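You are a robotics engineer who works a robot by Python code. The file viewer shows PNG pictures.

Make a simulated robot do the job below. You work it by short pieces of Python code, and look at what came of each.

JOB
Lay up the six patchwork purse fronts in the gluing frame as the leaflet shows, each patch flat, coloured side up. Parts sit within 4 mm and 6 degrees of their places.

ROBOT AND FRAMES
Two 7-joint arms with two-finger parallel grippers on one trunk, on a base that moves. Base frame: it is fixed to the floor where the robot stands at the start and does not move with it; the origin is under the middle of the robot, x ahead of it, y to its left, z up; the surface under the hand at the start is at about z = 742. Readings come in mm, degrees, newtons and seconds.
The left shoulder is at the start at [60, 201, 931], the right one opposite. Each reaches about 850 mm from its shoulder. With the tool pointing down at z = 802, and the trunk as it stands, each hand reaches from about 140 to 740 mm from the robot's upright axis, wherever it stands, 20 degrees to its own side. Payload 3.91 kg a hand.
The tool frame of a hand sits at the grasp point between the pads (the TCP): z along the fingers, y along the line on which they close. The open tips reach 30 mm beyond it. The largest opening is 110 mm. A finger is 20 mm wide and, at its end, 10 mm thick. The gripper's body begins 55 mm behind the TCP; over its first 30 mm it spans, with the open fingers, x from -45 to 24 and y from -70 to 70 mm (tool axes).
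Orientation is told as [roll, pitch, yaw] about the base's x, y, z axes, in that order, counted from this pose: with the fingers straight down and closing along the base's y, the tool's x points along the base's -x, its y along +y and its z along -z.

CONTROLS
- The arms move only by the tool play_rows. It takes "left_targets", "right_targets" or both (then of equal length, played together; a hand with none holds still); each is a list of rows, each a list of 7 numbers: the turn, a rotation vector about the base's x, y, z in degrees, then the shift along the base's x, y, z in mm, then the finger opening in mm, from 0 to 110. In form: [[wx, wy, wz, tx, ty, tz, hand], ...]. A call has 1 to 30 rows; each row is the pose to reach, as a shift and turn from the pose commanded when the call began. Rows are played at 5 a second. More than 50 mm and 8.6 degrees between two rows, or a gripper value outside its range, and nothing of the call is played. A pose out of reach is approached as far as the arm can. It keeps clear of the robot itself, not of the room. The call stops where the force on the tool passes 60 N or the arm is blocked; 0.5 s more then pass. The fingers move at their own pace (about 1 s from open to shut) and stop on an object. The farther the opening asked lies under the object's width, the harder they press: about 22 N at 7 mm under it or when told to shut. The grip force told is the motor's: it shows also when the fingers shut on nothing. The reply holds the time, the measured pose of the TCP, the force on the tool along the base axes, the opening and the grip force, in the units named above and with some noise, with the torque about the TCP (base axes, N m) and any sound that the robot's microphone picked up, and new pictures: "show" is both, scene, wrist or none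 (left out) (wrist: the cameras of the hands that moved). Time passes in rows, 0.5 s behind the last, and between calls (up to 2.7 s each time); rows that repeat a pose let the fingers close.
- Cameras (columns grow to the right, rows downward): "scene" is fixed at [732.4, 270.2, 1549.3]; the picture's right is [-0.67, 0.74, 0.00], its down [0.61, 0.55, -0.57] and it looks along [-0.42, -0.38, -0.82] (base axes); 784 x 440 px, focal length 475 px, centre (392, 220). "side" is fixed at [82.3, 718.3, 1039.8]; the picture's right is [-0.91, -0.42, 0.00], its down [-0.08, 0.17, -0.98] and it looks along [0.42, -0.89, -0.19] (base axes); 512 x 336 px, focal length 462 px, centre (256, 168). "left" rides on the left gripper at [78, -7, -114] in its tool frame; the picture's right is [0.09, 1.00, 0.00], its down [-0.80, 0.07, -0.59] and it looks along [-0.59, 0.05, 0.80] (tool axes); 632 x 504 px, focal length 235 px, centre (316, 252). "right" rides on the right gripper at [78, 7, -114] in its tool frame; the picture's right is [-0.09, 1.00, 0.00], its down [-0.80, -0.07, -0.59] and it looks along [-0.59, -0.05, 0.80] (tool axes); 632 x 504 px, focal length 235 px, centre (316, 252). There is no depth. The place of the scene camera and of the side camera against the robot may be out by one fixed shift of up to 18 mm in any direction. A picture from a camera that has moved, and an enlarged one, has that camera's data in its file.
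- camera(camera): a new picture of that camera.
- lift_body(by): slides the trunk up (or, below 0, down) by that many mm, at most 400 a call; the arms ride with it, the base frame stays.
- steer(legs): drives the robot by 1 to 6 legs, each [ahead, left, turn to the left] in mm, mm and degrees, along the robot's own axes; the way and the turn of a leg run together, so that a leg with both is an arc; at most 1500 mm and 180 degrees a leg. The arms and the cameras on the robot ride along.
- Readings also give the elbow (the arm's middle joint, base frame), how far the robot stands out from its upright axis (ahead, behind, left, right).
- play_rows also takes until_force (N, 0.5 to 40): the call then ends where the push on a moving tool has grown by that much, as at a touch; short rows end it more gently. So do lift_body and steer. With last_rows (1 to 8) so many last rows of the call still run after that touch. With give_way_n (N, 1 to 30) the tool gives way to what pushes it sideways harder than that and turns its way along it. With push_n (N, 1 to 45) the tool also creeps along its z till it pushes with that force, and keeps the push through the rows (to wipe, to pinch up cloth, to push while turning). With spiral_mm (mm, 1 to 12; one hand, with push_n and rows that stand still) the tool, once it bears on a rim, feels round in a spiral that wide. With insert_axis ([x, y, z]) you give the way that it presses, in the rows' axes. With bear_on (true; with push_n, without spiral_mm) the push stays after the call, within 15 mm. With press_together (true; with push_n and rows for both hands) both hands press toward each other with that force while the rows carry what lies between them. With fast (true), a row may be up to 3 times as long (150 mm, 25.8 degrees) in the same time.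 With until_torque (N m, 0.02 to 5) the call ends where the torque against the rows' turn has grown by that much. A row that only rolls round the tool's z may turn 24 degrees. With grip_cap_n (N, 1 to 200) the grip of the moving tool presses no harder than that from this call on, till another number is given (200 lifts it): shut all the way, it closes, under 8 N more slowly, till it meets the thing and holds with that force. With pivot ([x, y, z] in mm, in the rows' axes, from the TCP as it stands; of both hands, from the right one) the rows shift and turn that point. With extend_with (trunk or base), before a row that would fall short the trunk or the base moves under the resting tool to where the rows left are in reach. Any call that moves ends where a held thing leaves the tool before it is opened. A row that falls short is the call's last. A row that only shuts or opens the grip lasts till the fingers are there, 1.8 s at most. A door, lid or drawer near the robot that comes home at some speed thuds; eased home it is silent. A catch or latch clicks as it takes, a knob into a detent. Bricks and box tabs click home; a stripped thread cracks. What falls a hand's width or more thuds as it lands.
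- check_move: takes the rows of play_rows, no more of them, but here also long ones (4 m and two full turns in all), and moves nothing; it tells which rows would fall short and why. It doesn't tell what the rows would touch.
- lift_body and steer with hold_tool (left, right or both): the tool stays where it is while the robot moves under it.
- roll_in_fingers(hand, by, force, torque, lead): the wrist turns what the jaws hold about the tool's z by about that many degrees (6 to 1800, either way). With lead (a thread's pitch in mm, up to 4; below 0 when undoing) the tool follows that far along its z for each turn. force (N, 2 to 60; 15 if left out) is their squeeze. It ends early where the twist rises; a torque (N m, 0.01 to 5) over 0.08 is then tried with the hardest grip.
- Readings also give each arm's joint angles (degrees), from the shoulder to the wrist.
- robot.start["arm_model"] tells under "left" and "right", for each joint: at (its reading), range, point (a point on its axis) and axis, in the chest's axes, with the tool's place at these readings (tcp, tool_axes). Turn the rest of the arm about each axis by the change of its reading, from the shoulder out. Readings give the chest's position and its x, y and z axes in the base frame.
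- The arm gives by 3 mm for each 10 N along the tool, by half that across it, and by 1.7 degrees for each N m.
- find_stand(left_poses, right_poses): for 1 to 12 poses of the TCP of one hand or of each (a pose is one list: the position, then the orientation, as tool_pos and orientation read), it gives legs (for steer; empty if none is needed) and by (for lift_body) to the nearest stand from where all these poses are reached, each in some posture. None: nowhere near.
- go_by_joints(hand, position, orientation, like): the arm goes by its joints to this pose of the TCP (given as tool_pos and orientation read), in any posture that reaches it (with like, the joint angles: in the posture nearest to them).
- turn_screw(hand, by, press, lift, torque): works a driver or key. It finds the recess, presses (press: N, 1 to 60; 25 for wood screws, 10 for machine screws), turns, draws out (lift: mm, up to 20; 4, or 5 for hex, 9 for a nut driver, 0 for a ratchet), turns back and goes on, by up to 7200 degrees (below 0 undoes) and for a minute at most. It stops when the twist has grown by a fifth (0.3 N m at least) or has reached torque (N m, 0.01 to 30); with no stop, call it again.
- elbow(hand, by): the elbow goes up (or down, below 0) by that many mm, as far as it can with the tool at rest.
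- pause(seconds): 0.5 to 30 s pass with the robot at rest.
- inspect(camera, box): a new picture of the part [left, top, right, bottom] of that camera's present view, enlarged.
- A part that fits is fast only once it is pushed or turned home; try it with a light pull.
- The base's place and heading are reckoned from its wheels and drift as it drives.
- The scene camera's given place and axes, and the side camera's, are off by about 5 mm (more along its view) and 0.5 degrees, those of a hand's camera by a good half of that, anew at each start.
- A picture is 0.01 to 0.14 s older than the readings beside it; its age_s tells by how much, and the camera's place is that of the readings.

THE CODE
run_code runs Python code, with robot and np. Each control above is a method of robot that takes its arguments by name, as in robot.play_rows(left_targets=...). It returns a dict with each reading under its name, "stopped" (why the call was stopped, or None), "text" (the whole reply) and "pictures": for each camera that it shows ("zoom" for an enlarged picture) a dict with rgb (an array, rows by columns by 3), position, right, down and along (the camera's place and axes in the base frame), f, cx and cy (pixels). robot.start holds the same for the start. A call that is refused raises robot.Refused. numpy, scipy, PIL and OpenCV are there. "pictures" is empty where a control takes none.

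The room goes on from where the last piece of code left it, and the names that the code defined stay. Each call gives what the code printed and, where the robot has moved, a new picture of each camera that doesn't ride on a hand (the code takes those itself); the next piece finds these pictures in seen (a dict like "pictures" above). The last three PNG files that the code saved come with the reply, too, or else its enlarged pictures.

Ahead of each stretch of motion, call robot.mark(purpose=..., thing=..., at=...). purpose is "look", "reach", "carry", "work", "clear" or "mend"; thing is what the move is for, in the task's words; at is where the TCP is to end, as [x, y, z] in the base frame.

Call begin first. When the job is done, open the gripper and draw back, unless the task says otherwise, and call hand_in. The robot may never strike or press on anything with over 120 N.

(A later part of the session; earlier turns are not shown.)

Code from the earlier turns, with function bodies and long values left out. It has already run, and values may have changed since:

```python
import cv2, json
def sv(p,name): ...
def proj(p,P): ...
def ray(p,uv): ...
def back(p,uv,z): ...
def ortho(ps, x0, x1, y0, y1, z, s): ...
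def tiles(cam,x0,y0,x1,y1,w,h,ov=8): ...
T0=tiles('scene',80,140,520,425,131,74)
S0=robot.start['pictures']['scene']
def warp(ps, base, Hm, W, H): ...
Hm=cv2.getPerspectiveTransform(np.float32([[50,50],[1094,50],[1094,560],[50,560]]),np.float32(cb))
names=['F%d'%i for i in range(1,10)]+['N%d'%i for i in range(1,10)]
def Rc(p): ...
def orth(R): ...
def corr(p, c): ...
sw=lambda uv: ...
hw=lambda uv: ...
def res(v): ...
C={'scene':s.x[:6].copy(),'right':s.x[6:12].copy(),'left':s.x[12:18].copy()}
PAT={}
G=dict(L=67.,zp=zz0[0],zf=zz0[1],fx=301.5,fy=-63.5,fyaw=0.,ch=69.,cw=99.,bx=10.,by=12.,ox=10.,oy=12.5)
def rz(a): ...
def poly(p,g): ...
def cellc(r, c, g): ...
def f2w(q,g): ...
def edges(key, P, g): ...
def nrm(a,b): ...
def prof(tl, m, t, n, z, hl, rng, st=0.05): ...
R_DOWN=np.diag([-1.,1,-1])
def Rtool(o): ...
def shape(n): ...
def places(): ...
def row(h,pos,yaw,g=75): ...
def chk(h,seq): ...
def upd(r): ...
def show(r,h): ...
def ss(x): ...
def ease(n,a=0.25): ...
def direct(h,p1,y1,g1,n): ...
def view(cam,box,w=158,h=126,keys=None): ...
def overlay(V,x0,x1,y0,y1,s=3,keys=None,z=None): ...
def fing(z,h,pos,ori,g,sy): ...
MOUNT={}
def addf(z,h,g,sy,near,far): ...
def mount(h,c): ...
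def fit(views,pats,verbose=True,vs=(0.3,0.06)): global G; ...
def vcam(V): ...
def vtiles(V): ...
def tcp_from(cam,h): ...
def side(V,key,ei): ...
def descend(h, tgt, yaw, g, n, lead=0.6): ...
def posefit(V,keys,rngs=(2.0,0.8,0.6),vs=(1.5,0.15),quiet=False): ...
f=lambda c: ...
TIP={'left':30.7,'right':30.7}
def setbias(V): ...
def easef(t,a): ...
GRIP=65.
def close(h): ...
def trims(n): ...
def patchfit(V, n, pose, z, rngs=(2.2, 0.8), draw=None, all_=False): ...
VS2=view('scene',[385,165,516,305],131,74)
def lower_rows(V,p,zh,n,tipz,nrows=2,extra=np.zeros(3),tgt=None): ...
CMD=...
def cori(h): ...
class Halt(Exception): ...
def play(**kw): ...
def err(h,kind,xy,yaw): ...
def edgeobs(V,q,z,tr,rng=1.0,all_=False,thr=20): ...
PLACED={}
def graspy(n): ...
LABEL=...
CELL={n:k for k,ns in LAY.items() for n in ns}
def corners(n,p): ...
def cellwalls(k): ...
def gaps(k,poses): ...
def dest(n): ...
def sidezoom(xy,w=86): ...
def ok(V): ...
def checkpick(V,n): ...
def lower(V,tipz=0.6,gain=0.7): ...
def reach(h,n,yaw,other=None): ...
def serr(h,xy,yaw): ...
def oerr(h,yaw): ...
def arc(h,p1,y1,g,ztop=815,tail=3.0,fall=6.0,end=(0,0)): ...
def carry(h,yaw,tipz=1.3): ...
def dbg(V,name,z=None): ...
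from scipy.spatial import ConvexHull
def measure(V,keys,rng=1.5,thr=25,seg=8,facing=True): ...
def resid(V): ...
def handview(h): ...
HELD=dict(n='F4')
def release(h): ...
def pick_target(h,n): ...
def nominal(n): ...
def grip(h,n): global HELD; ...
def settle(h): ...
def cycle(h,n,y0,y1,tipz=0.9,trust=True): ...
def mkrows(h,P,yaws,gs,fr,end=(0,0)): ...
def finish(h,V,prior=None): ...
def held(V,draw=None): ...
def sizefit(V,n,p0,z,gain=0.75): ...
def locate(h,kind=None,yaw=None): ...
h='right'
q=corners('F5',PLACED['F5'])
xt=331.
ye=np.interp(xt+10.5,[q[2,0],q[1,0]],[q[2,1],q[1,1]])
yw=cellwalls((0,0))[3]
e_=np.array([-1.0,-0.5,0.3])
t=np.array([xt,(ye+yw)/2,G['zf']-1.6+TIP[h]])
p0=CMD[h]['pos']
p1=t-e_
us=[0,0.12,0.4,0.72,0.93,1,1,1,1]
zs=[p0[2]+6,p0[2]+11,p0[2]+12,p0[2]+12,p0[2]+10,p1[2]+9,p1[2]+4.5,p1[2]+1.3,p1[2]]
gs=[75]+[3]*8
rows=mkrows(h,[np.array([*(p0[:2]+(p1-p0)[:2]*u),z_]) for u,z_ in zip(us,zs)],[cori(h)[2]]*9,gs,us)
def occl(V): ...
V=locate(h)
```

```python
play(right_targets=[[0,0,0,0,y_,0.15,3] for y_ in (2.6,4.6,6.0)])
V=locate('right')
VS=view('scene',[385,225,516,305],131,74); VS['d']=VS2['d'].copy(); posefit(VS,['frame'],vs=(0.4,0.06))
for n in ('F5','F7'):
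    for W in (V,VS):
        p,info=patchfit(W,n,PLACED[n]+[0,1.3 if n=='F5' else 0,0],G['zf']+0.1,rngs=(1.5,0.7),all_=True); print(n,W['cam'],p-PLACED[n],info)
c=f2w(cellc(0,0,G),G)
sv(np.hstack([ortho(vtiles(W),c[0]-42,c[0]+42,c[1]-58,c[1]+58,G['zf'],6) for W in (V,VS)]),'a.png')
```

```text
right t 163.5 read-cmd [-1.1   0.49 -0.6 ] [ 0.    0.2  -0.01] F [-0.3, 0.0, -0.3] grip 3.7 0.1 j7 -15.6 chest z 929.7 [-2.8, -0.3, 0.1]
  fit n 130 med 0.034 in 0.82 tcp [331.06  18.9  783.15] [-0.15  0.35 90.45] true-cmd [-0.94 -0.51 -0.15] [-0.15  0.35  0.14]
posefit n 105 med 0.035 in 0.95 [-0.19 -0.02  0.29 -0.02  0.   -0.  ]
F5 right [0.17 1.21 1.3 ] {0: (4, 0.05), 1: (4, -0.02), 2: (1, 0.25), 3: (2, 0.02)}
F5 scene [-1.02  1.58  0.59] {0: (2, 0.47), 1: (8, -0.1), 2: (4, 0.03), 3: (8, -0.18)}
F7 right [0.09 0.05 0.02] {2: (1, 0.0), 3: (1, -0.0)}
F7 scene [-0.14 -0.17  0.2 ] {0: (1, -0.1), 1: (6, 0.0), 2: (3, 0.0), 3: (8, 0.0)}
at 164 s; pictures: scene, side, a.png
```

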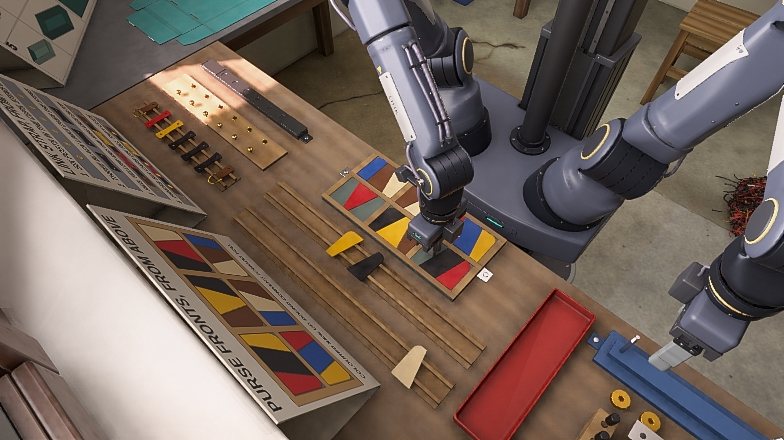

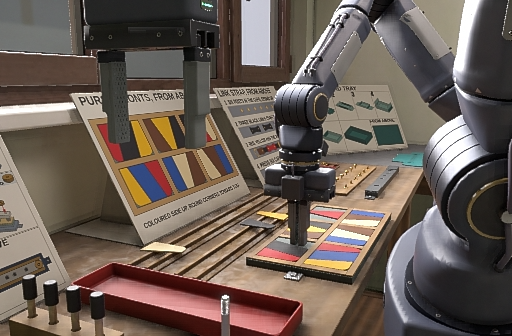

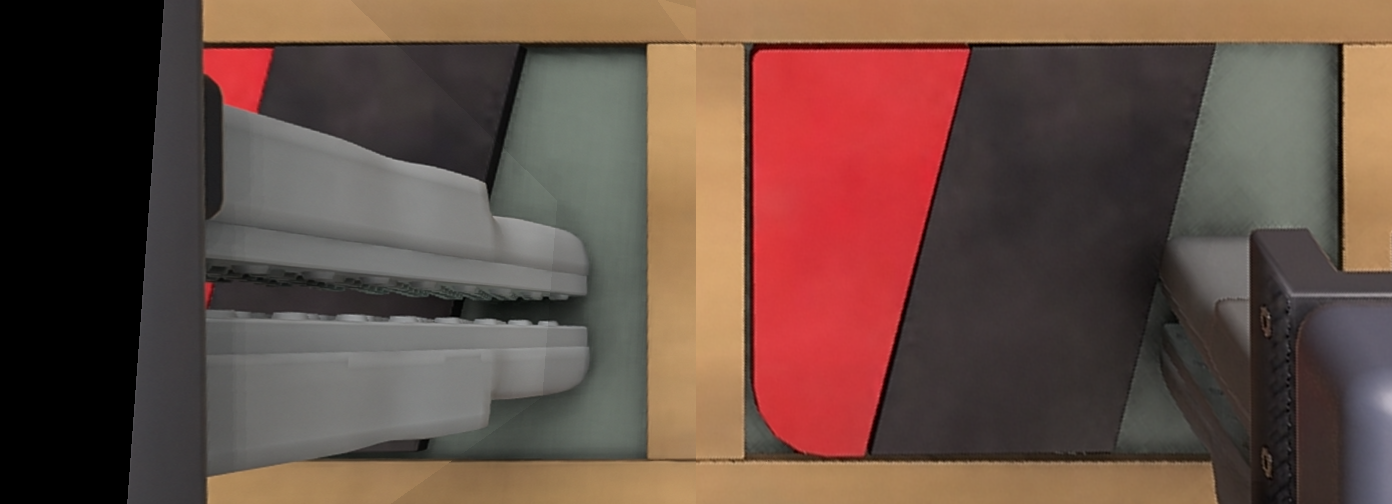

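```python
play(right_targets=[[0,0,0,-4,1.0,0,3],[0,0,0,-8,2.1,0,3],[0,0,0,-8.5,3.0,0,3]])
V=locate('right')
VS=view('scene',[385,225,516,305],131,74); VS['d']=VS2['d'].copy(); posefit(VS,['frame'],vs=(0.4,0.06))
for n in ('F5','F7'):
    for W in (V,VS):
        p,info=patchfit(W,n,PLACED[n]+[0,1.9 if n=='F5' else 0,0.6 if n=='F5' else 0],G['zf']+0.1,rngs=(1.2,0.6),all_=True); print(n,W['cam'],p-PLACED[n],info)
sv(np.hstack([ortho(vtiles(W),c[0]-42,c[0]+42,c[1]-58,c[1]+58,G['zf'],6) for W in (V,VS)]),'a.png')
```

```text
right t 164.3 read-cmd [-0.6   0.19 -1.  ] [-0.1   0.2  -0.01] F [1.1, 0.0, 0.2] grip 3.7 0.0 j7 -14.1 chest z 929.7 [-2.8, -0.3, 0.1]
  fit n 125 med 0.035 in 0.82 tcp [322.87  22.31 783.18] [-0.18  0.37 90.45] true-cmd [-0.63 -0.1  -0.12] [-0.18  0.37  0.15]
posefit n 108 med 0.032 in 0.97 [-0.25 -0.06  0.27 -0.02  0.01 -0.  ]
F5 right [-0.21  3.13 -0.41] {0: (4, -0.0), 1: (5, -0.0), 3: (4, 0.0)}
F5 scene [-1.13  3.22 -0.14] {1: (8, -0.05), 2: (4, 0.03), 3: (8, -0.18)}
F7 right [ 0.15  0.51 -0.01] {2: (1, 0.0), 3: (4, -0.55)}
F7 scene [ 0.12  1.02 -0.1 ] {0: (1, -0.05), 1: (6, -0.1), 2: (3, -0.1), 3: (8, -0.05)}
at 164 s; pictures: scene, side, a.png
```

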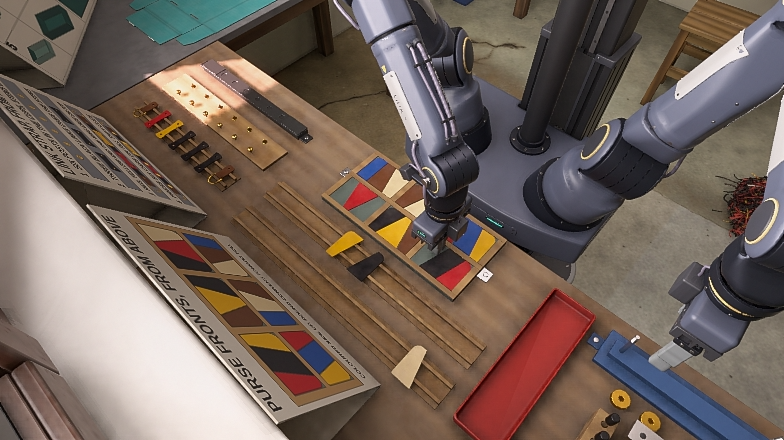

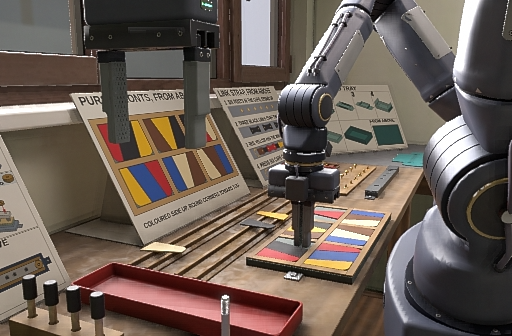

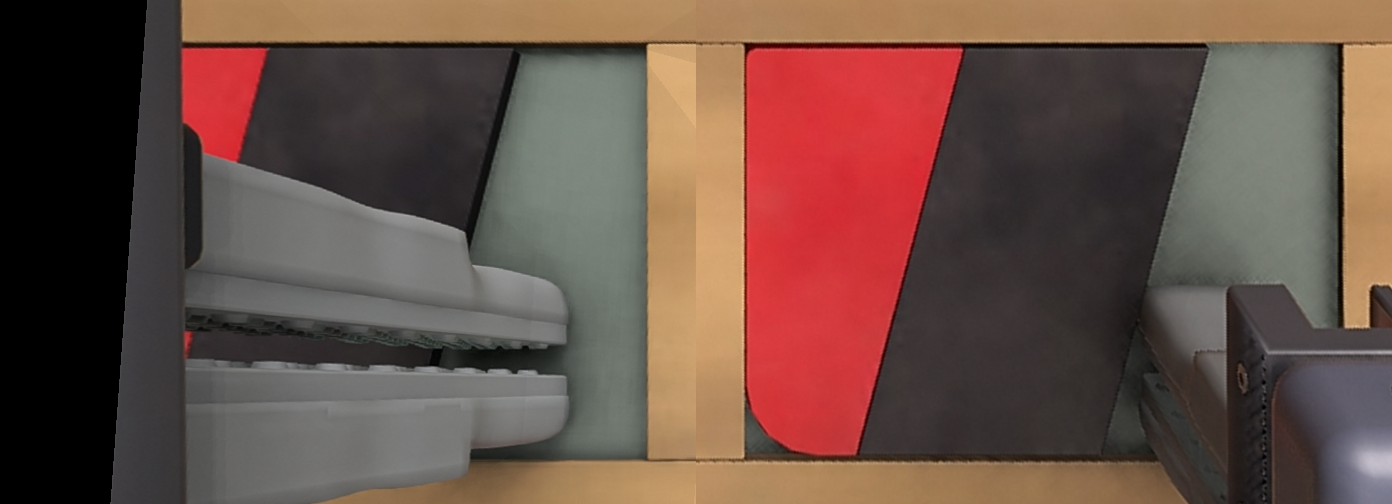

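```python
PLACED['F5']=PLACED['F5']+[-0.25,3.12,-0.35]; PLACED['F7']=PLACED['F7']+[0.1,1.05,-0.05]
print(PLACED['F5']-nominal('F5'),PLACED['F7']-nominal('F7'),dest('N6')-nominal('N6')[:2])
dest0=dest
def dest(n):
    d=dest0(n); m=nominal(n)[:2]; return m+np.clip(d-m,-0.7,0.7)
h='right'; n='N6'; t=pick_target(h,n); rows=arc(h,t-err(h,'pick',t[:2],90),90,75,ztop=813,tail=3.6,fall=6)
rows=[[0,0,0,0,-1.2,3.0,3]]+rows
for r_ in rows[1:3]: r_[4]=min(r_[4],-1.3)
rows[1][6]=3
print(np.array(rows)); c=robot.check_move(right_targets=rows)['text']; print(c)
robot.mark(purpose='reach',thing='yellow patch',at=[float(x) for x in t])
r=play(right_targets=rows); V=locate(h,'pick',90); print(V['tcp']-t); checkpick(V,n)
grip(h,n); pr=serr(h,dest(n),90); V=carry(h,90,0.9); V=finish(h,V,pr)
```

```text
[-0.02  1.79  0.08] [ 0.    0.56 -0.06] [0.   0.82]
[[   0.      0.      0.      0.     -1.2     3.      3.  ]
 [  -0.      0.      0.      0.     -1.3    10.03    3.  ]
 [  -0.      0.     -0.01    2.52   -3.07   21.57   75.  ]
 [  -0.      0.     -0.04   14.66  -17.83   28.74   75.  ]
 [  -0.      0.     -0.1    36.58  -44.5    29.7    75.  ]
 [  -0.      0.     -0.16   61.53  -74.84   29.7    75.  ]
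 [  -0.      0.     -0.23   86.43 -105.13   29.7    75.  ]
 [  -0.      0.     -0.28  105.42 -128.23   26.31   75.  ]
 [  -0.      0.     -0.3   114.36 -139.11   18.43   75.  ]
 [  -0.      0.     -0.31  115.13 -140.04    9.59   75.  ]
 [  -0.      0.     -0.31  115.13 -140.04    2.7    75.  ]
 [  -0.      0.     -0.31  115.13 -140.04   -0.78   75.  ]
 [  -0.      0.     -0.31  115.13 -140.04   -1.4    75.  ]]
every row is in reach
  right t 167.0 read-cmd [-0.93  0.43  0.  ] [0.  0.3 0. ] F [0.1, 0.1, 0.6] grip 74.5 0.1 j7 -44.3 chest z 929.7 [-2.8, -0.3, 0.1]
  fit n 68 med 0.038 in 0.82 tcp [ 437.01 -118.22  782.04] [-0.05  0.4  90.03] true-cmd [-1.62 -0.59  0.14] [-0.05  0.4   0.03]
[-1.05  0.02 -0.08]
  right t 167.8 read-cmd [-1.03  0.43 -0.2 ] [-0.3 -0.1  0.1] F [0.2, -0.3, -0.8] grip 67.1 6.4 j7 -44.3 chest z 929.7 [-2.8, -0.3, 0.1]
  gripped [-0.97 -0.14 -0.22] {0: (2, 0.05), 1: (6, 0.05), 2: (2, 0.05), 3: (8, 0.0)} dz 0.32 loc [ 0.31 -0.06 28.01]
  right t 170.2 read-cmd [-0.41  1.12  0.39] [-0.02 -0.12 -0.12] F [-0.2, -0.2, 0.3] grip 67.1 6.2 j7 -17.2 chest z 930.7 [-2.8, -0.3, 0.1]
  settled: F [0.2, -0.3, -0.7]
  fit n 106 med 0.033 in 0.75 tcp [340.84  13.96 785.68] [-0.02 -0.05 90.01] true-cmd [-0.98 -0.81 -0.03] [-0.03  0.03 -0.11]
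  held: slip [-0.02  0.13 -0.08] {0: (2, 0.05), 1: (6, 0.2), 2: (2, 0.07), 3: (8, -0.0)} dz 0.16 ERR [-0.26 -0.42 -0.24] tips over bars 0.63
  clearance x 0.71 y 1.14 (best 1.71)
  right t 171.4 read-cmd [-1.51  0.62 -0.21] [ 0.08 -0.02 -0.12] F [0.9, 0.0, 0.3] grip 74.5 0.0 j7 -17.2 chest z 930.7 [-2.8, -0.3, 0.1]
  fit n 125 med 0.043 in 0.81 tcp [340.95  13.79 785.14] [ 0.03 -0.01 90.  ] true-cmd [-0.87 -0.99 -0.57] [ 0.02  0.07 -0.13]
  PLACED N6 [-0.2  -0.93  0.  ] {0: (2, -0.0), 1: (6, -0.05), 2: (2, -0.0), 3: (8, -0.0)} gaps [[0.5, 0.1, 3.4, 0.8], [0.5, 0.2, 3.4, 0.9]]
at 171 s; pictures: scene, side, placed.png
```

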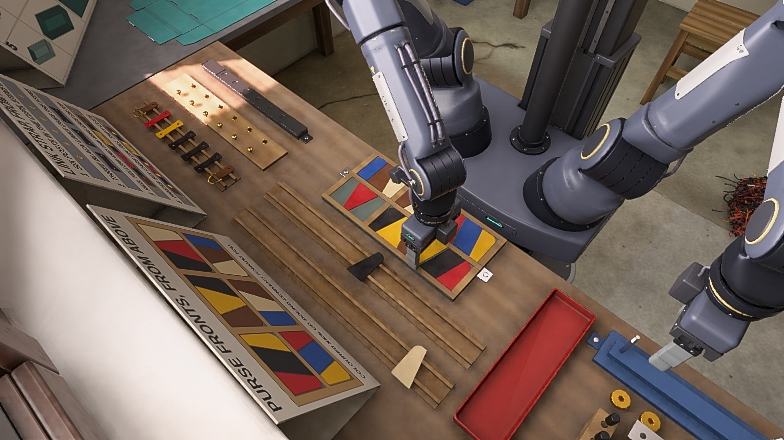

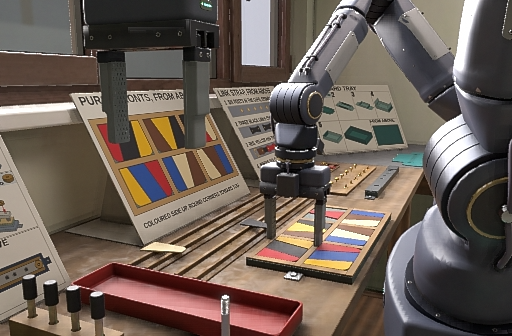

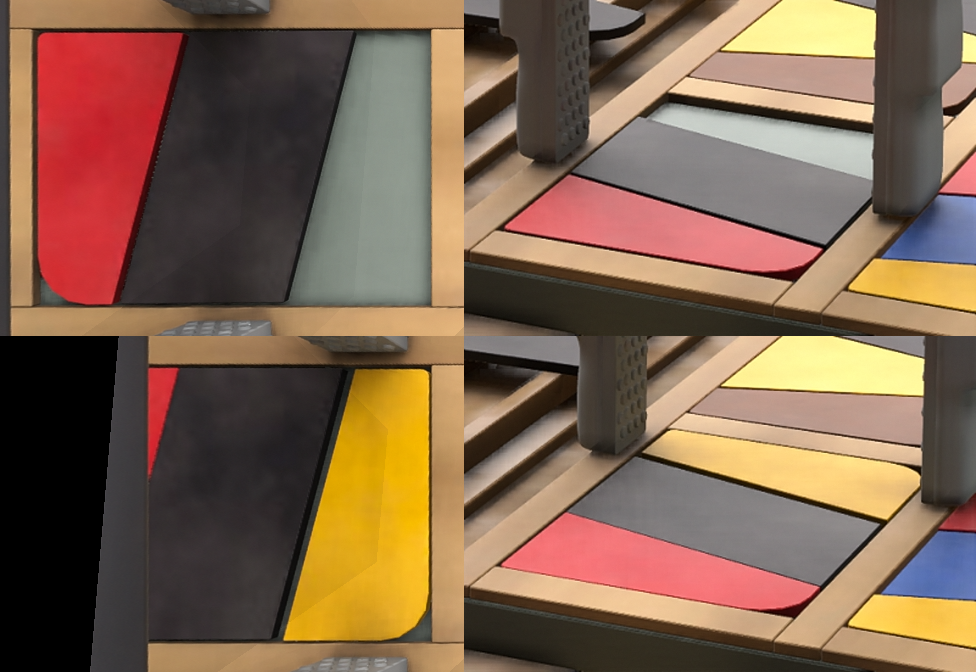

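```python
VS=view('scene',[310,160,441,234],131,74); VS['d']=VS2['d'].copy(); posefit(VS,['frame'],vs=(0.4,0.06))
print(patchfit(VS,'N9',PLACED['N9'],G['zf']+0.1,rngs=(1.2,0.6))[0]-PLACED['N9'])
V=cycle('right','N5',90,90)
p,info=patchfit(V,'N9',PLACED['N9'],G['zf']+0.1,rngs=(1.2,0.6),all_=True); print('N9',p-PLACED['N9'],info)
t=pick_target('right','F2'); print(robot.check_move(right_targets=arc('right',t,90,75,ztop=813,tail=3.6,fall=6))['text'])
```

```text
posefit n 129 med 0.029 in 0.96 [ 0.09 -0.09  0.17 -0.02 -0.02  0.01]
[-0.08  0.   -0.05]
== N5
  right t 173.6 read-cmd [-1.21 -0.04  1.31] [ 0.1 -0.1  0. ] F [0.3, 0.2, 0.6] grip 74.5 0.2 j7 -36.2 chest z 930.7 [-2.8, -0.3, 0.1]
  fit n 76 med 0.043 in 0.87 tcp [437.83 -51.59 782.82] [ 0.05  0.01 90.02] true-cmd [-1.18 -1.03  0.84] [0.05 0.01 0.02]
  at N5 off [-0.2  -0.83  0.71]
  right t 174.3 read-cmd [-1.11 -0.84  1.01] [ 0.1 -0.1  0.1] F [-0.1, -0.2, -0.9] grip 67.7 7.4 j7 -36.3 chest z 930.7 [-2.8, -0.3, 0.1]
  gripped [-0.12  0.26  0.02] {0: (4, 0.0), 1: (6, -0.2), 2: (1, 0.1), 3: (6, -0.0)} dz 0.59 loc [-1.07 -0.11 28.52]
  right t 176.6 read-cmd [-0.85  0.22 -1.65] [ 0.01 -0.01  0.03] F [-0.4, -0.3, 0.1] grip 67.7 6.7 j7 -39.5 chest z 930.7 [-2.8, -0.3, 0.1]
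  settled: F [-0.4, 0.4, 0.2]
  fit n 115 med 0.029 in 0.94 tcp [ 341.79 -143.3   785.4 ] [ 0.   -0.04 89.96] true-cmd [-0.26 -0.68 -0.15] [ 0.01  0.05 -0.01]
  held: slip [-0.01  0.    0.04] {0: (4, 0.0), 1: (8, -0.17), 2: (1, 0.1), 3: (6, -0.0)} dz -0.16 ERR [ 0.79 -0.31  0.04] tips over bars 0.35
  clearance x 0.20 y 1.47 (best 1.29)
  fine correction [-0.42  0.14]
  right t 177.7 read-cmd [-0.83  0.49 -1.84] [ 0.01 -0.01  0.04] F [0.4, -0.5, 0.4] grip 67.7 6.9 j7 -39.3 chest z 930.7 [-2.8, -0.3, 0.1]
  settled: F [-0.1, -0.8, 0.5]
  fit n 115 med 0.028 in 0.95 tcp [ 341.16 -142.95  785.  ] [-0.02 -0.03 89.96] true-cmd [-0.47 -0.46 -0.64] [-0.01  0.05  0.01]
  held: slip [ 0.04 -0.01  0.11] {0: (4, 0.08), 1: (8, -0.08), 2: (1, 0.15), 3: (6, -0.0)} dz 0.04 ERR [ 0.18 -0.1   0.07] tips over bars -0.05
  clearance x 0.79 y 1.35 (best 1.29)
  right t 179.1 read-cmd [-0.83  0.19 -1.24] [ 0.11 -0.01  0.04] F [-0.1, 1.6, -0.2] grip 74.5 0.2 j7 -39.5 chest z 930.7 [-2.8, -0.3, 0.1]
  fit n 131 med 0.030 in 0.90 tcp [ 341.21 -143.31  785.56] [ 0.02 -0.01 89.96] true-cmd [-0.42 -0.83 -0.08] [0.03 0.08 0.01]
  PLACED N5 [0.   0.93 0.05] {0: (4, -0.02), 2: (1, -0.2), 3: (6, 0.0)} gaps [[0.3, 3.1, 0.3, 1.1], [0.4, 2.5, 0.8, 1.0]]
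N9 [ 0.    0.02 -0.02] {0: (2, -0.02), 1: (8, 0.0), 2: (6, 0.0), 3: (8, -0.0)}
every row is in reach
at 179 s; pictures: scene, side, placed.png
```

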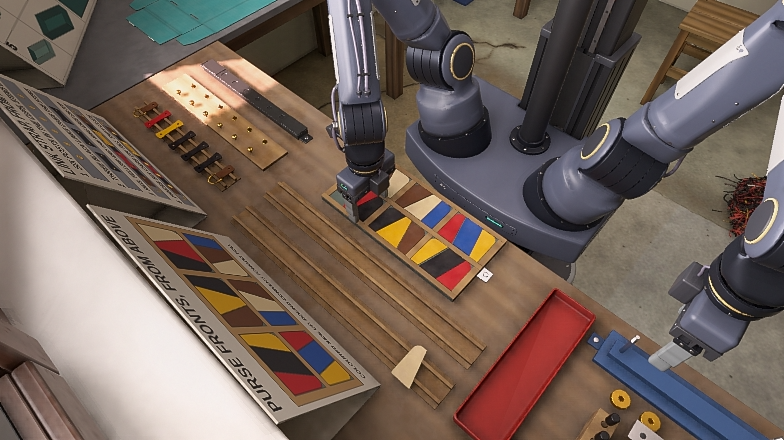

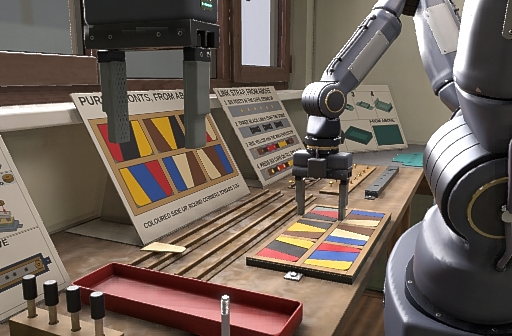

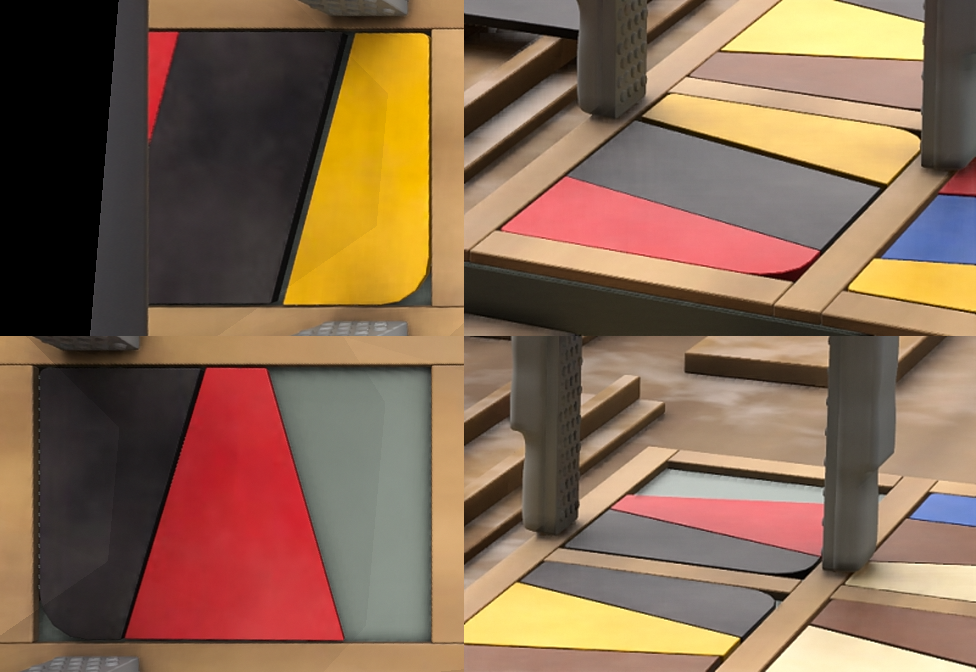

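```python
k=(0,2); m0=nominal('F2'); best=max(((gaps(k,{**PLACED,'F2':m0+[0.2,dy,a]})[:,2:].min()+0.1*gaps(k,{**PLACED,'F2':m0+[0.2,dy,a]})[1,2:].min(),dy,a) for dy in np.arange(-1,1,.05) for a in np.arange(-.6,.6,.05)))
F2P=m0+[0.2,best[1],best[2]]; print(best,gaps(k,{**PLACED,'F2':F2P}))
nominal0=nominal; dest1=dest
def nominal(n): return F2P.copy() if n=='F2' else nominal0(n)
def dest(n): return F2P[:2].copy() if n=='F2' else dest1(n)
h='right'; V=reach(h,'F2',90); checkpick(V,'F2'); grip(h,'F2'); pr=serr(h,dest('F2'),90); V=carry(h,90,0.8)
def cross(V):
    p,zh,e,slip=held(V,'a.png')
    VS=view('scene',[310,160,441,234],131,74); VS['d']=VS2['d'].copy(); posefit(VS,['frame'],vs=(0.4,0.06),quiet=True)
    b,ib=patchfit(VS,'F2',p,zh,rngs=(0.9,0.6),all_=True,draw='b.png'); print('  scene minus hand',b-p,ib)
    print('  gaps',gaps(k,{**PLACED,'F2':p})[:,2:].ravel()); return p,e
p,e=cross(V)
```

```text
(np.float64(0.8039074421234659), np.float64(-0.1999999999999993), np.float64(-0.24999999999999967)) [[0.33 3.08 0.73 0.71]
 [0.39 2.48 0.92 1.  ]]
  right t 182.9 read-cmd [-1.75  0.35 -0.27] [ 0.1 -0.1  0. ] F [0.2, -0.3, 0.4] grip 74.5 0.0 j7 -36.4 chest z 931.0 [-2.8, -0.3, 0.1]
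  fit n 15 med 0.012 in 1.00 tcp [524.04 131.81 781.55] [ 0.08  0.01 89.94] true-cmd [-0.91 -0.13 -0.32] [ 0.08  0.01 -0.06]
  at F2 off [-0.02  0.03 -0.56]
  right t 183.7 read-cmd [-1.65  0.55  0.03] [0.1 0.  0. ] F [0.2, -0.9, 0.1] grip 67.3 6.0 j7 -36.5 chest z 931.0 [-2.8, -0.3, 0.1]
  gripped [ 0.04 -0.11  0.08] {0: (4, -0.03), 1: (6, 0.05), 2: (1, -0.05), 3: (8, -0.0)} dz -0.39 loc [ 0.14 -0.1  28.22]
  right t 187.6 read-cmd [-1.18 -1.83  1.46] [ 0.01 -0.05 -0.1 ] F [0.2, -0.7, -0.1] grip 67.2 7.1 j7 -54.0 chest z 931.0 [-2.8, -0.3, 0.1]
  settled: F [0.6, -0.2, -0.4]
  fit n 55 med 0.027 in 0.85 tcp [ 341.1  -210.53  786.61] [-0.08 -0.13 89.45] true-cmd [-0.98 -1.76  1.07] [-0.08 -0.08 -0.15]
  held: slip [0.1  0.08 0.11] {0: (3, 0.0), 1: (6, 0.18), 2: (1, 0.0), 3: (8, -0.0)} dz 0.02 ERR [ 0.01 -1.25 -0.05] tips over bars 1.56
  scene minus hand [-0.4  -0.53 -0.25] {0: (3, -0.05), 1: (5, -0.1), 2: (1, -0.3), 3: (8, -0.05)}
  gaps [ 2.02 -0.57  2.15 -0.23]
at 188 s; pictures: scene, side, a.png, b.png
```

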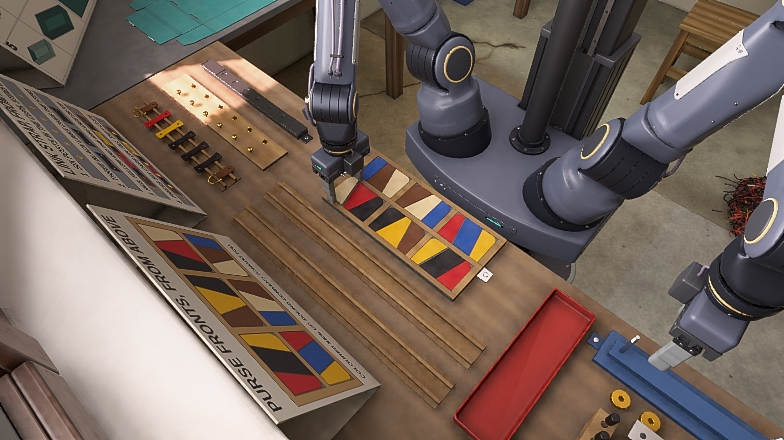

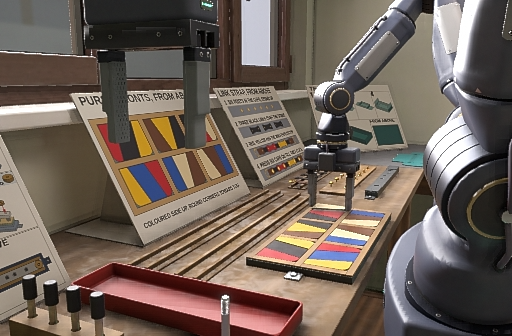

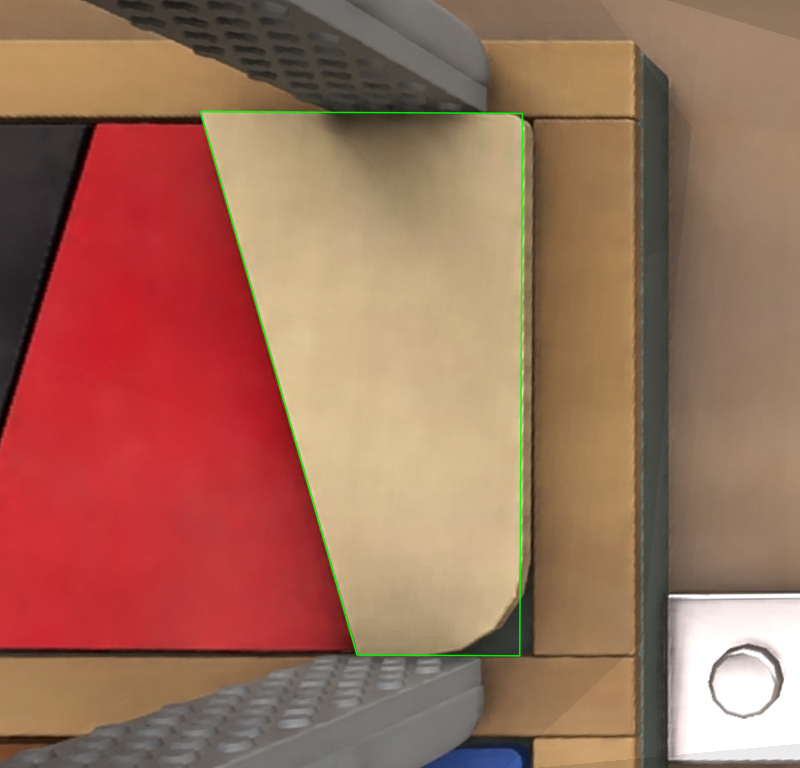

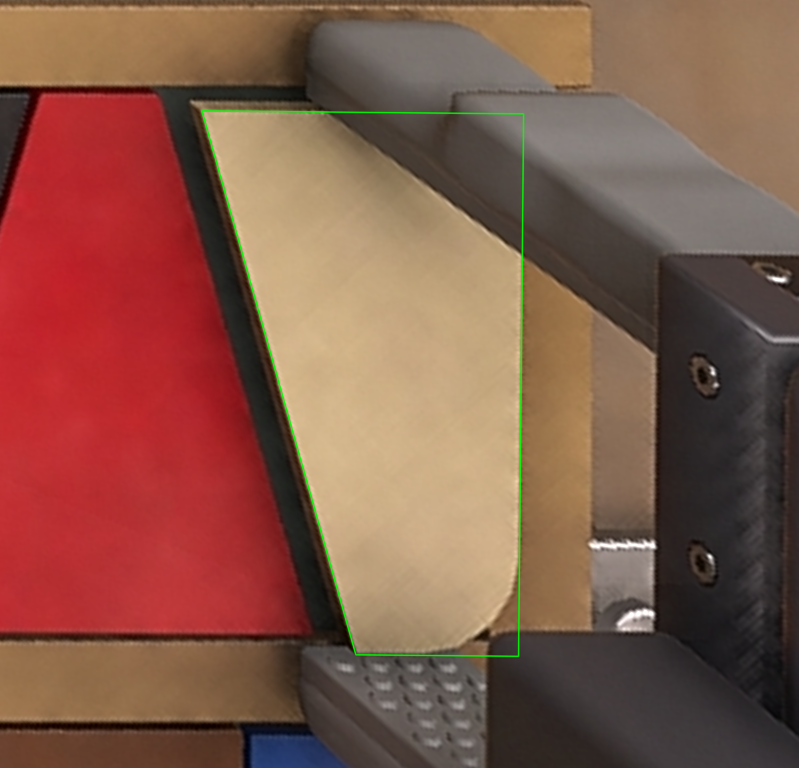

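```python
HELD['loc']=HELD['loc']+[0.2,-0.1,-0.42]
play(right_targets=[[0,0,0.05,0,0.95,-0.75,GRIP]]); settle(h); V=locate(h); p,e=cross(V)
```

```text
right t 188.7 read-cmd [-0.78 -1.08  1.41] [ 0.01 -0.05 -0.15] F [-1.1, 0.5, -0.2] grip 67.2 6.7 j7 -53.6 chest z 931.0 [-2.8, -0.3, 0.1]
  settled: F [-1.0, -0.1, -0.3]
  fit n 56 med 0.032 in 0.89 tcp [ 341.35 -209.24  785.85] [-0.09 -0.12 89.45] true-cmd [-0.73 -1.42  1.06] [-0.08 -0.07 -0.2 ]
  held: slip [-0.12 -0.04  0.11] {0: (4, -0.02), 1: (6, 0.05), 2: (1, -0.2), 3: (8, -0.0)} dz -0.30 ERR [ 0.24 -0.05 -0.03] tips over bars 0.8
  scene minus hand [-0.36 -0.36 -0.28] {0: (3, -0.1), 1: (5, -0.1), 2: (1, -0.35), 3: (8, -0.05)}
  gaps [0.87 0.65 1.02 0.97]
at 189 s; pictures: scene, side, a.png, b.png
```

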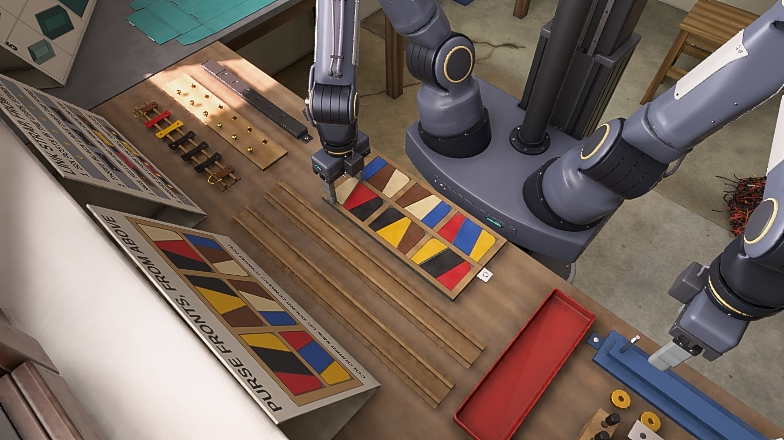

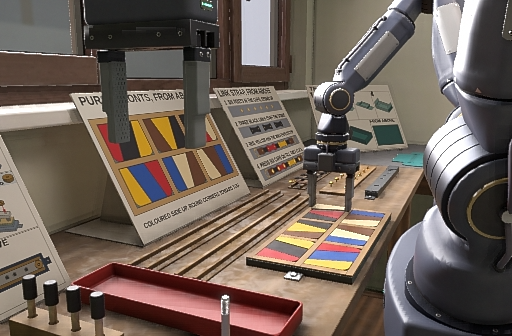

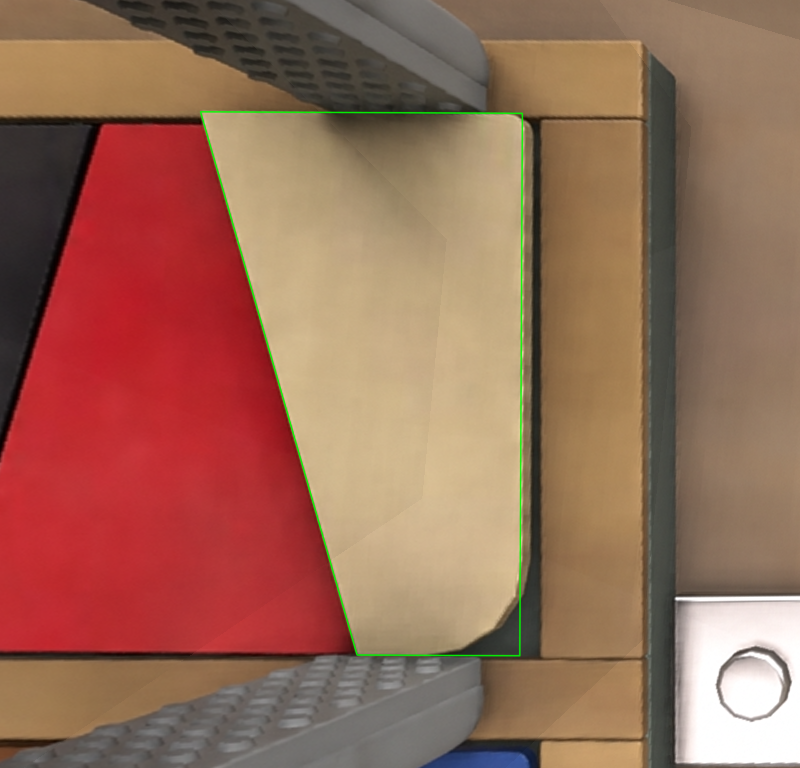

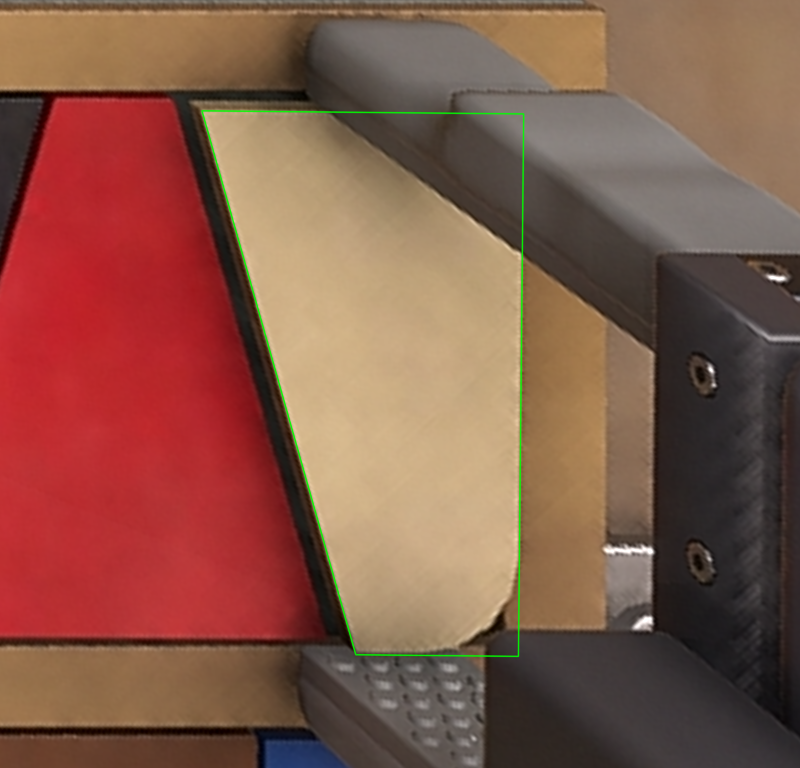

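```python
V=release('right')
sv(cv2.resize(sidezoom(PLACED['F2'][:2]+[0,20],60),None,fx=2,fy=2,interpolation=cv2.INTER_CUBIC),'a.png')
z=robot.inspect(camera='right',box=[240,160,390,280])['pictures']['zoom']; sv(cv2.resize(z['rgb'],None,fx=1.6,fy=1.6,interpolation=cv2.INTER_CUBIC),'b.png')
```

```text
right t 189.9 read-cmd [ 0.42 -0.88  0.51] [ 0.01 -0.05 -0.15] F [-0.2, 0.4, 0.0] grip 74.5 0.0 j7 -53.6 chest z 931.0 [-2.8, -0.3, 0.1]
  fit n 74 med 0.037 in 0.84 tcp [ 341.49 -209.83  785.24] [-0.03 -0.14 89.41] true-cmd [-0.59 -2.01  0.45] [-0.02 -0.1  -0.24]
  PLACED F2 [ 0.2  -0.01  0.7 ] {0: (4, 0.0), 1: (6, -0.0), 2: (1, -0.05), 3: (8, -0.0)} gaps [[0.3, 3.1, 0.3, 1.1], [0.4, 2.5, 1.4, 0.6]]
at 190 s; pictures: scene, side, placed.png, a.png, b.png
```

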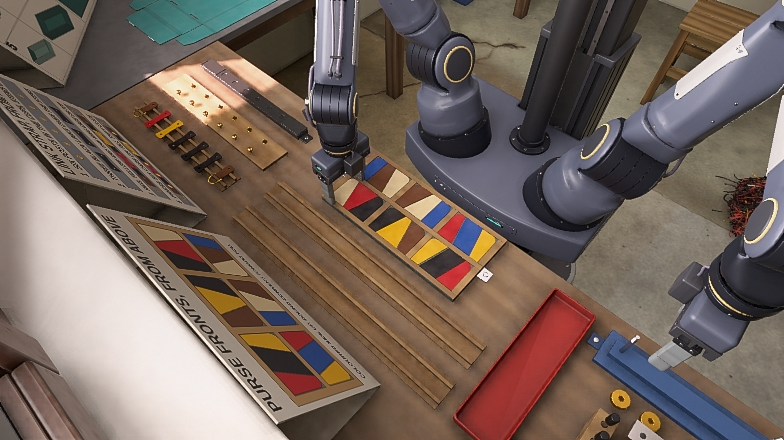

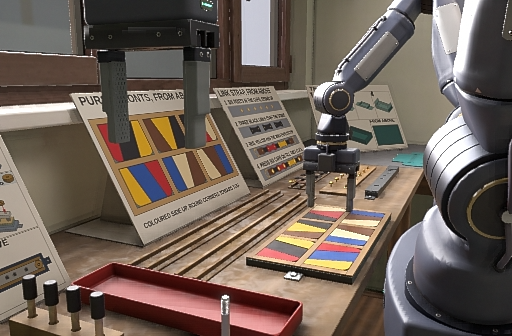

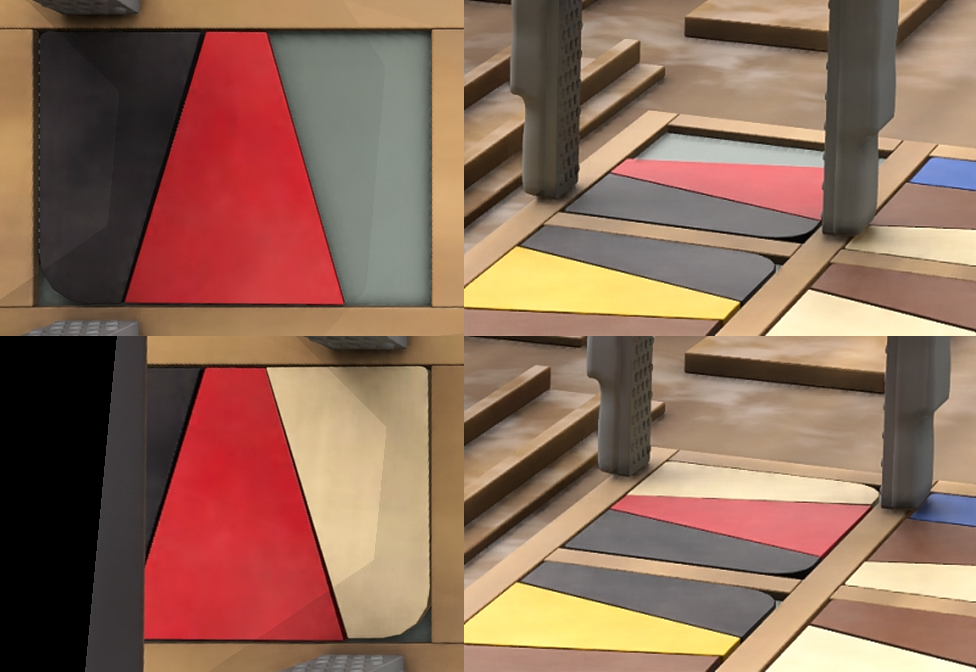

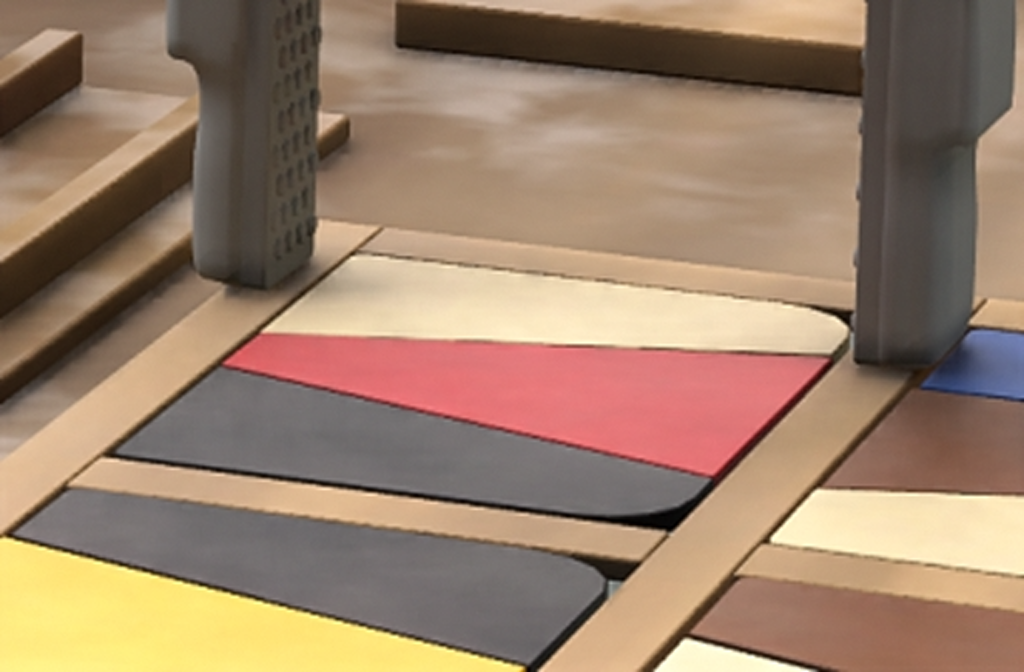

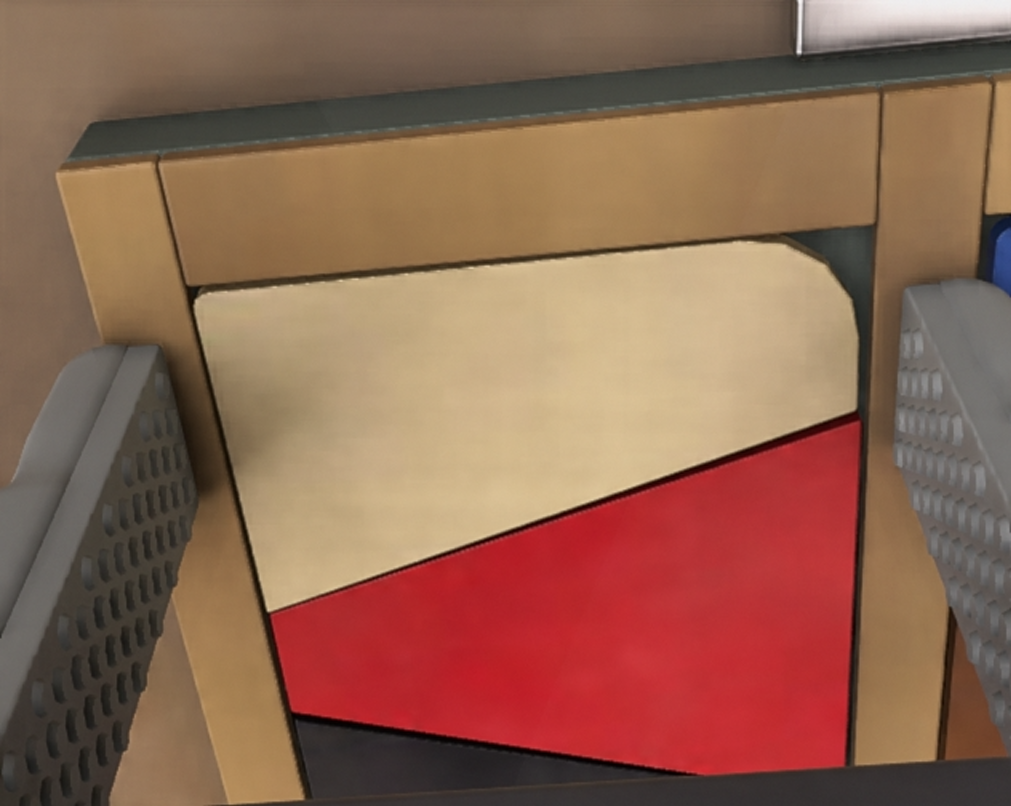

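```python
h='right'; n=10; i=np.arange(1,n+1); p0=CMD[h]['pos']; p1=np.array([350,-300,980.]); u=easef((i-1.3)/(n-1.3),0.4); w=ease(n,0.3)
rows=mkrows(h,[np.array([*(p0[:2]+(p1-p0)[:2]*a),p0[2]+(p1-p0)[2]*b]) for a,b in zip(u,w)],[cori(h)[2]]*n,[75,75]+[110]*(n-2),u)
print(robot.check_move(right_targets=rows)['text'])
robot.mark(purpose='clear',thing='gluing frame',at=[float(x) for x in p1])
r=play(right_targets=rows); print(r['left_grip_width'],r['left_tool_pos'])
VS=view('scene',[315,145,515,308],131,74); VS['d']=VS2['d'].copy(); posefit(VS,['frame'],vs=(0.4,0.06))
for n_ in names:
    p,info=patchfit(VS,n_,PLACED[n_],G['zf']+0.1,rngs=(1.0,0.6),all_=True)
    print(n_,LABEL[n_],CELL[n_],'off place',p-nominal0(n_),'vs hand camera',p-PLACED[n_])
o=ortho(vtiles(VS),205,398,-248,122,G['zf'],3.1)
lf=np.clip(warp(T0,S0,Hm,1150,640)*1.5,0,255).astype(np.uint8)
sv(np.vstack([lf[30:580,:o.shape[1]],o[:,:1150]]),'a.png')
Z=[robot.inspect(camera='side',box=b)['pictures']['zoom']['rgb'] for b in ([240,228,326,284],[300,230,386,286],[275,196,361,252],[320,198,406,254])]
sv(cv2.resize(np.vstack([np.hstack(Z[2:]),np.hstack(Z[:2])]),None,fx=1.4,fy=1.4,interpolation=cv2.INTER_CUBIC),'b.png')
```

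```text
every row is in reach
  right t 192.3 read-cmd [-1.8  0.8  0.7] [ 0.   -0.2  -0.15] F [-0.3, 0.1, 0.2] grip 109.7 0.0 j7 -87.4 chest z 931.0 [-2.8, -0.3, 0.1]
74.5 [339.6, 389.4, 1002.6]
posefit n 340 med 0.036 in 0.97 [ 0.14  0.13 -0.02 -0.01 -0.02 -0.  ]
F1 blue (1, 1) off place [ 0.16 -0.05 -0.13] vs hand camera [-0.02 -0.01  0.05]
F2 cream (0, 2) off place [ 0.31 -0.43  0.44] vs hand camera [-0.09 -0.22 -0.01]
F3 cream (1, 1) off place [-0.45  0.42 -0.21] vs hand camera [-0.1   0.01 -0.01]
F4 blue (1, 0) off place [-0.59  0.19  0.34] vs hand camera [ 0.16 -0.01  0.13]
F5 black (0, 0) off place [-0.95  2.11 -0.32] vs hand camera [-0.93  0.33 -0.4 ]
F6 red (1, 0) off place [-0.18 -0.16  0.05] vs hand camera [-0.11 -0.39 -0.  ]
F7 red (0, 0) off place [ 0.    0.54 -0.08] vs hand camera [ 0.   -0.02 -0.01]
F8 yellow (0, 1) off place [ 0.37 -0.37  0.05] vs hand camera [-0.15 -0.21 -0.  ]
F9 black (0, 1) off place [-0.21 -0.1  -0.21] vs hand camera [-0.14 -0.05  0.17]
N1 cream (1, 2) off place [0.22 0.03 0.  ] vs hand camera [-0.07 -0.07  0.09]
N2 blue (1, 2) off place [-0.64  0.46 -0.01] vs hand camera [ 0.07  0.03 -0.06]
N3 brown (0, 1) off place [0.55 0.03 0.83] vs hand camera [-0.29 -0.14  0.17]
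N4 brown (1, 1) off place [-0.43 -0.45  0.08] vs hand camera [-0.09 -0.01  0.16]
N5 black (0, 2) off place [-0.06  0.85  0.02] vs hand camera [-0.07  0.15 -0.03]
N6 yellow (0, 0) off place [-0.31 -0.23 -0.04] vs hand camera [-0.11 -0.   -0.04]
N7 brown (1, 2) off place [-0.14  0.29  0.19] vs hand camera [-0.11  0.06 -0.01]
N8 yellow (1, 0) off place [ 0.35 -0.28  0.19] vs hand camera [-0.03 -0.22  0.13]
N9 red (0, 2) off place [ 0.   -0.83 -0.62] vs hand camera [-0.09 -0.03  0.08]
at 192 s; pictures: scene, side, a.png, b.png
```

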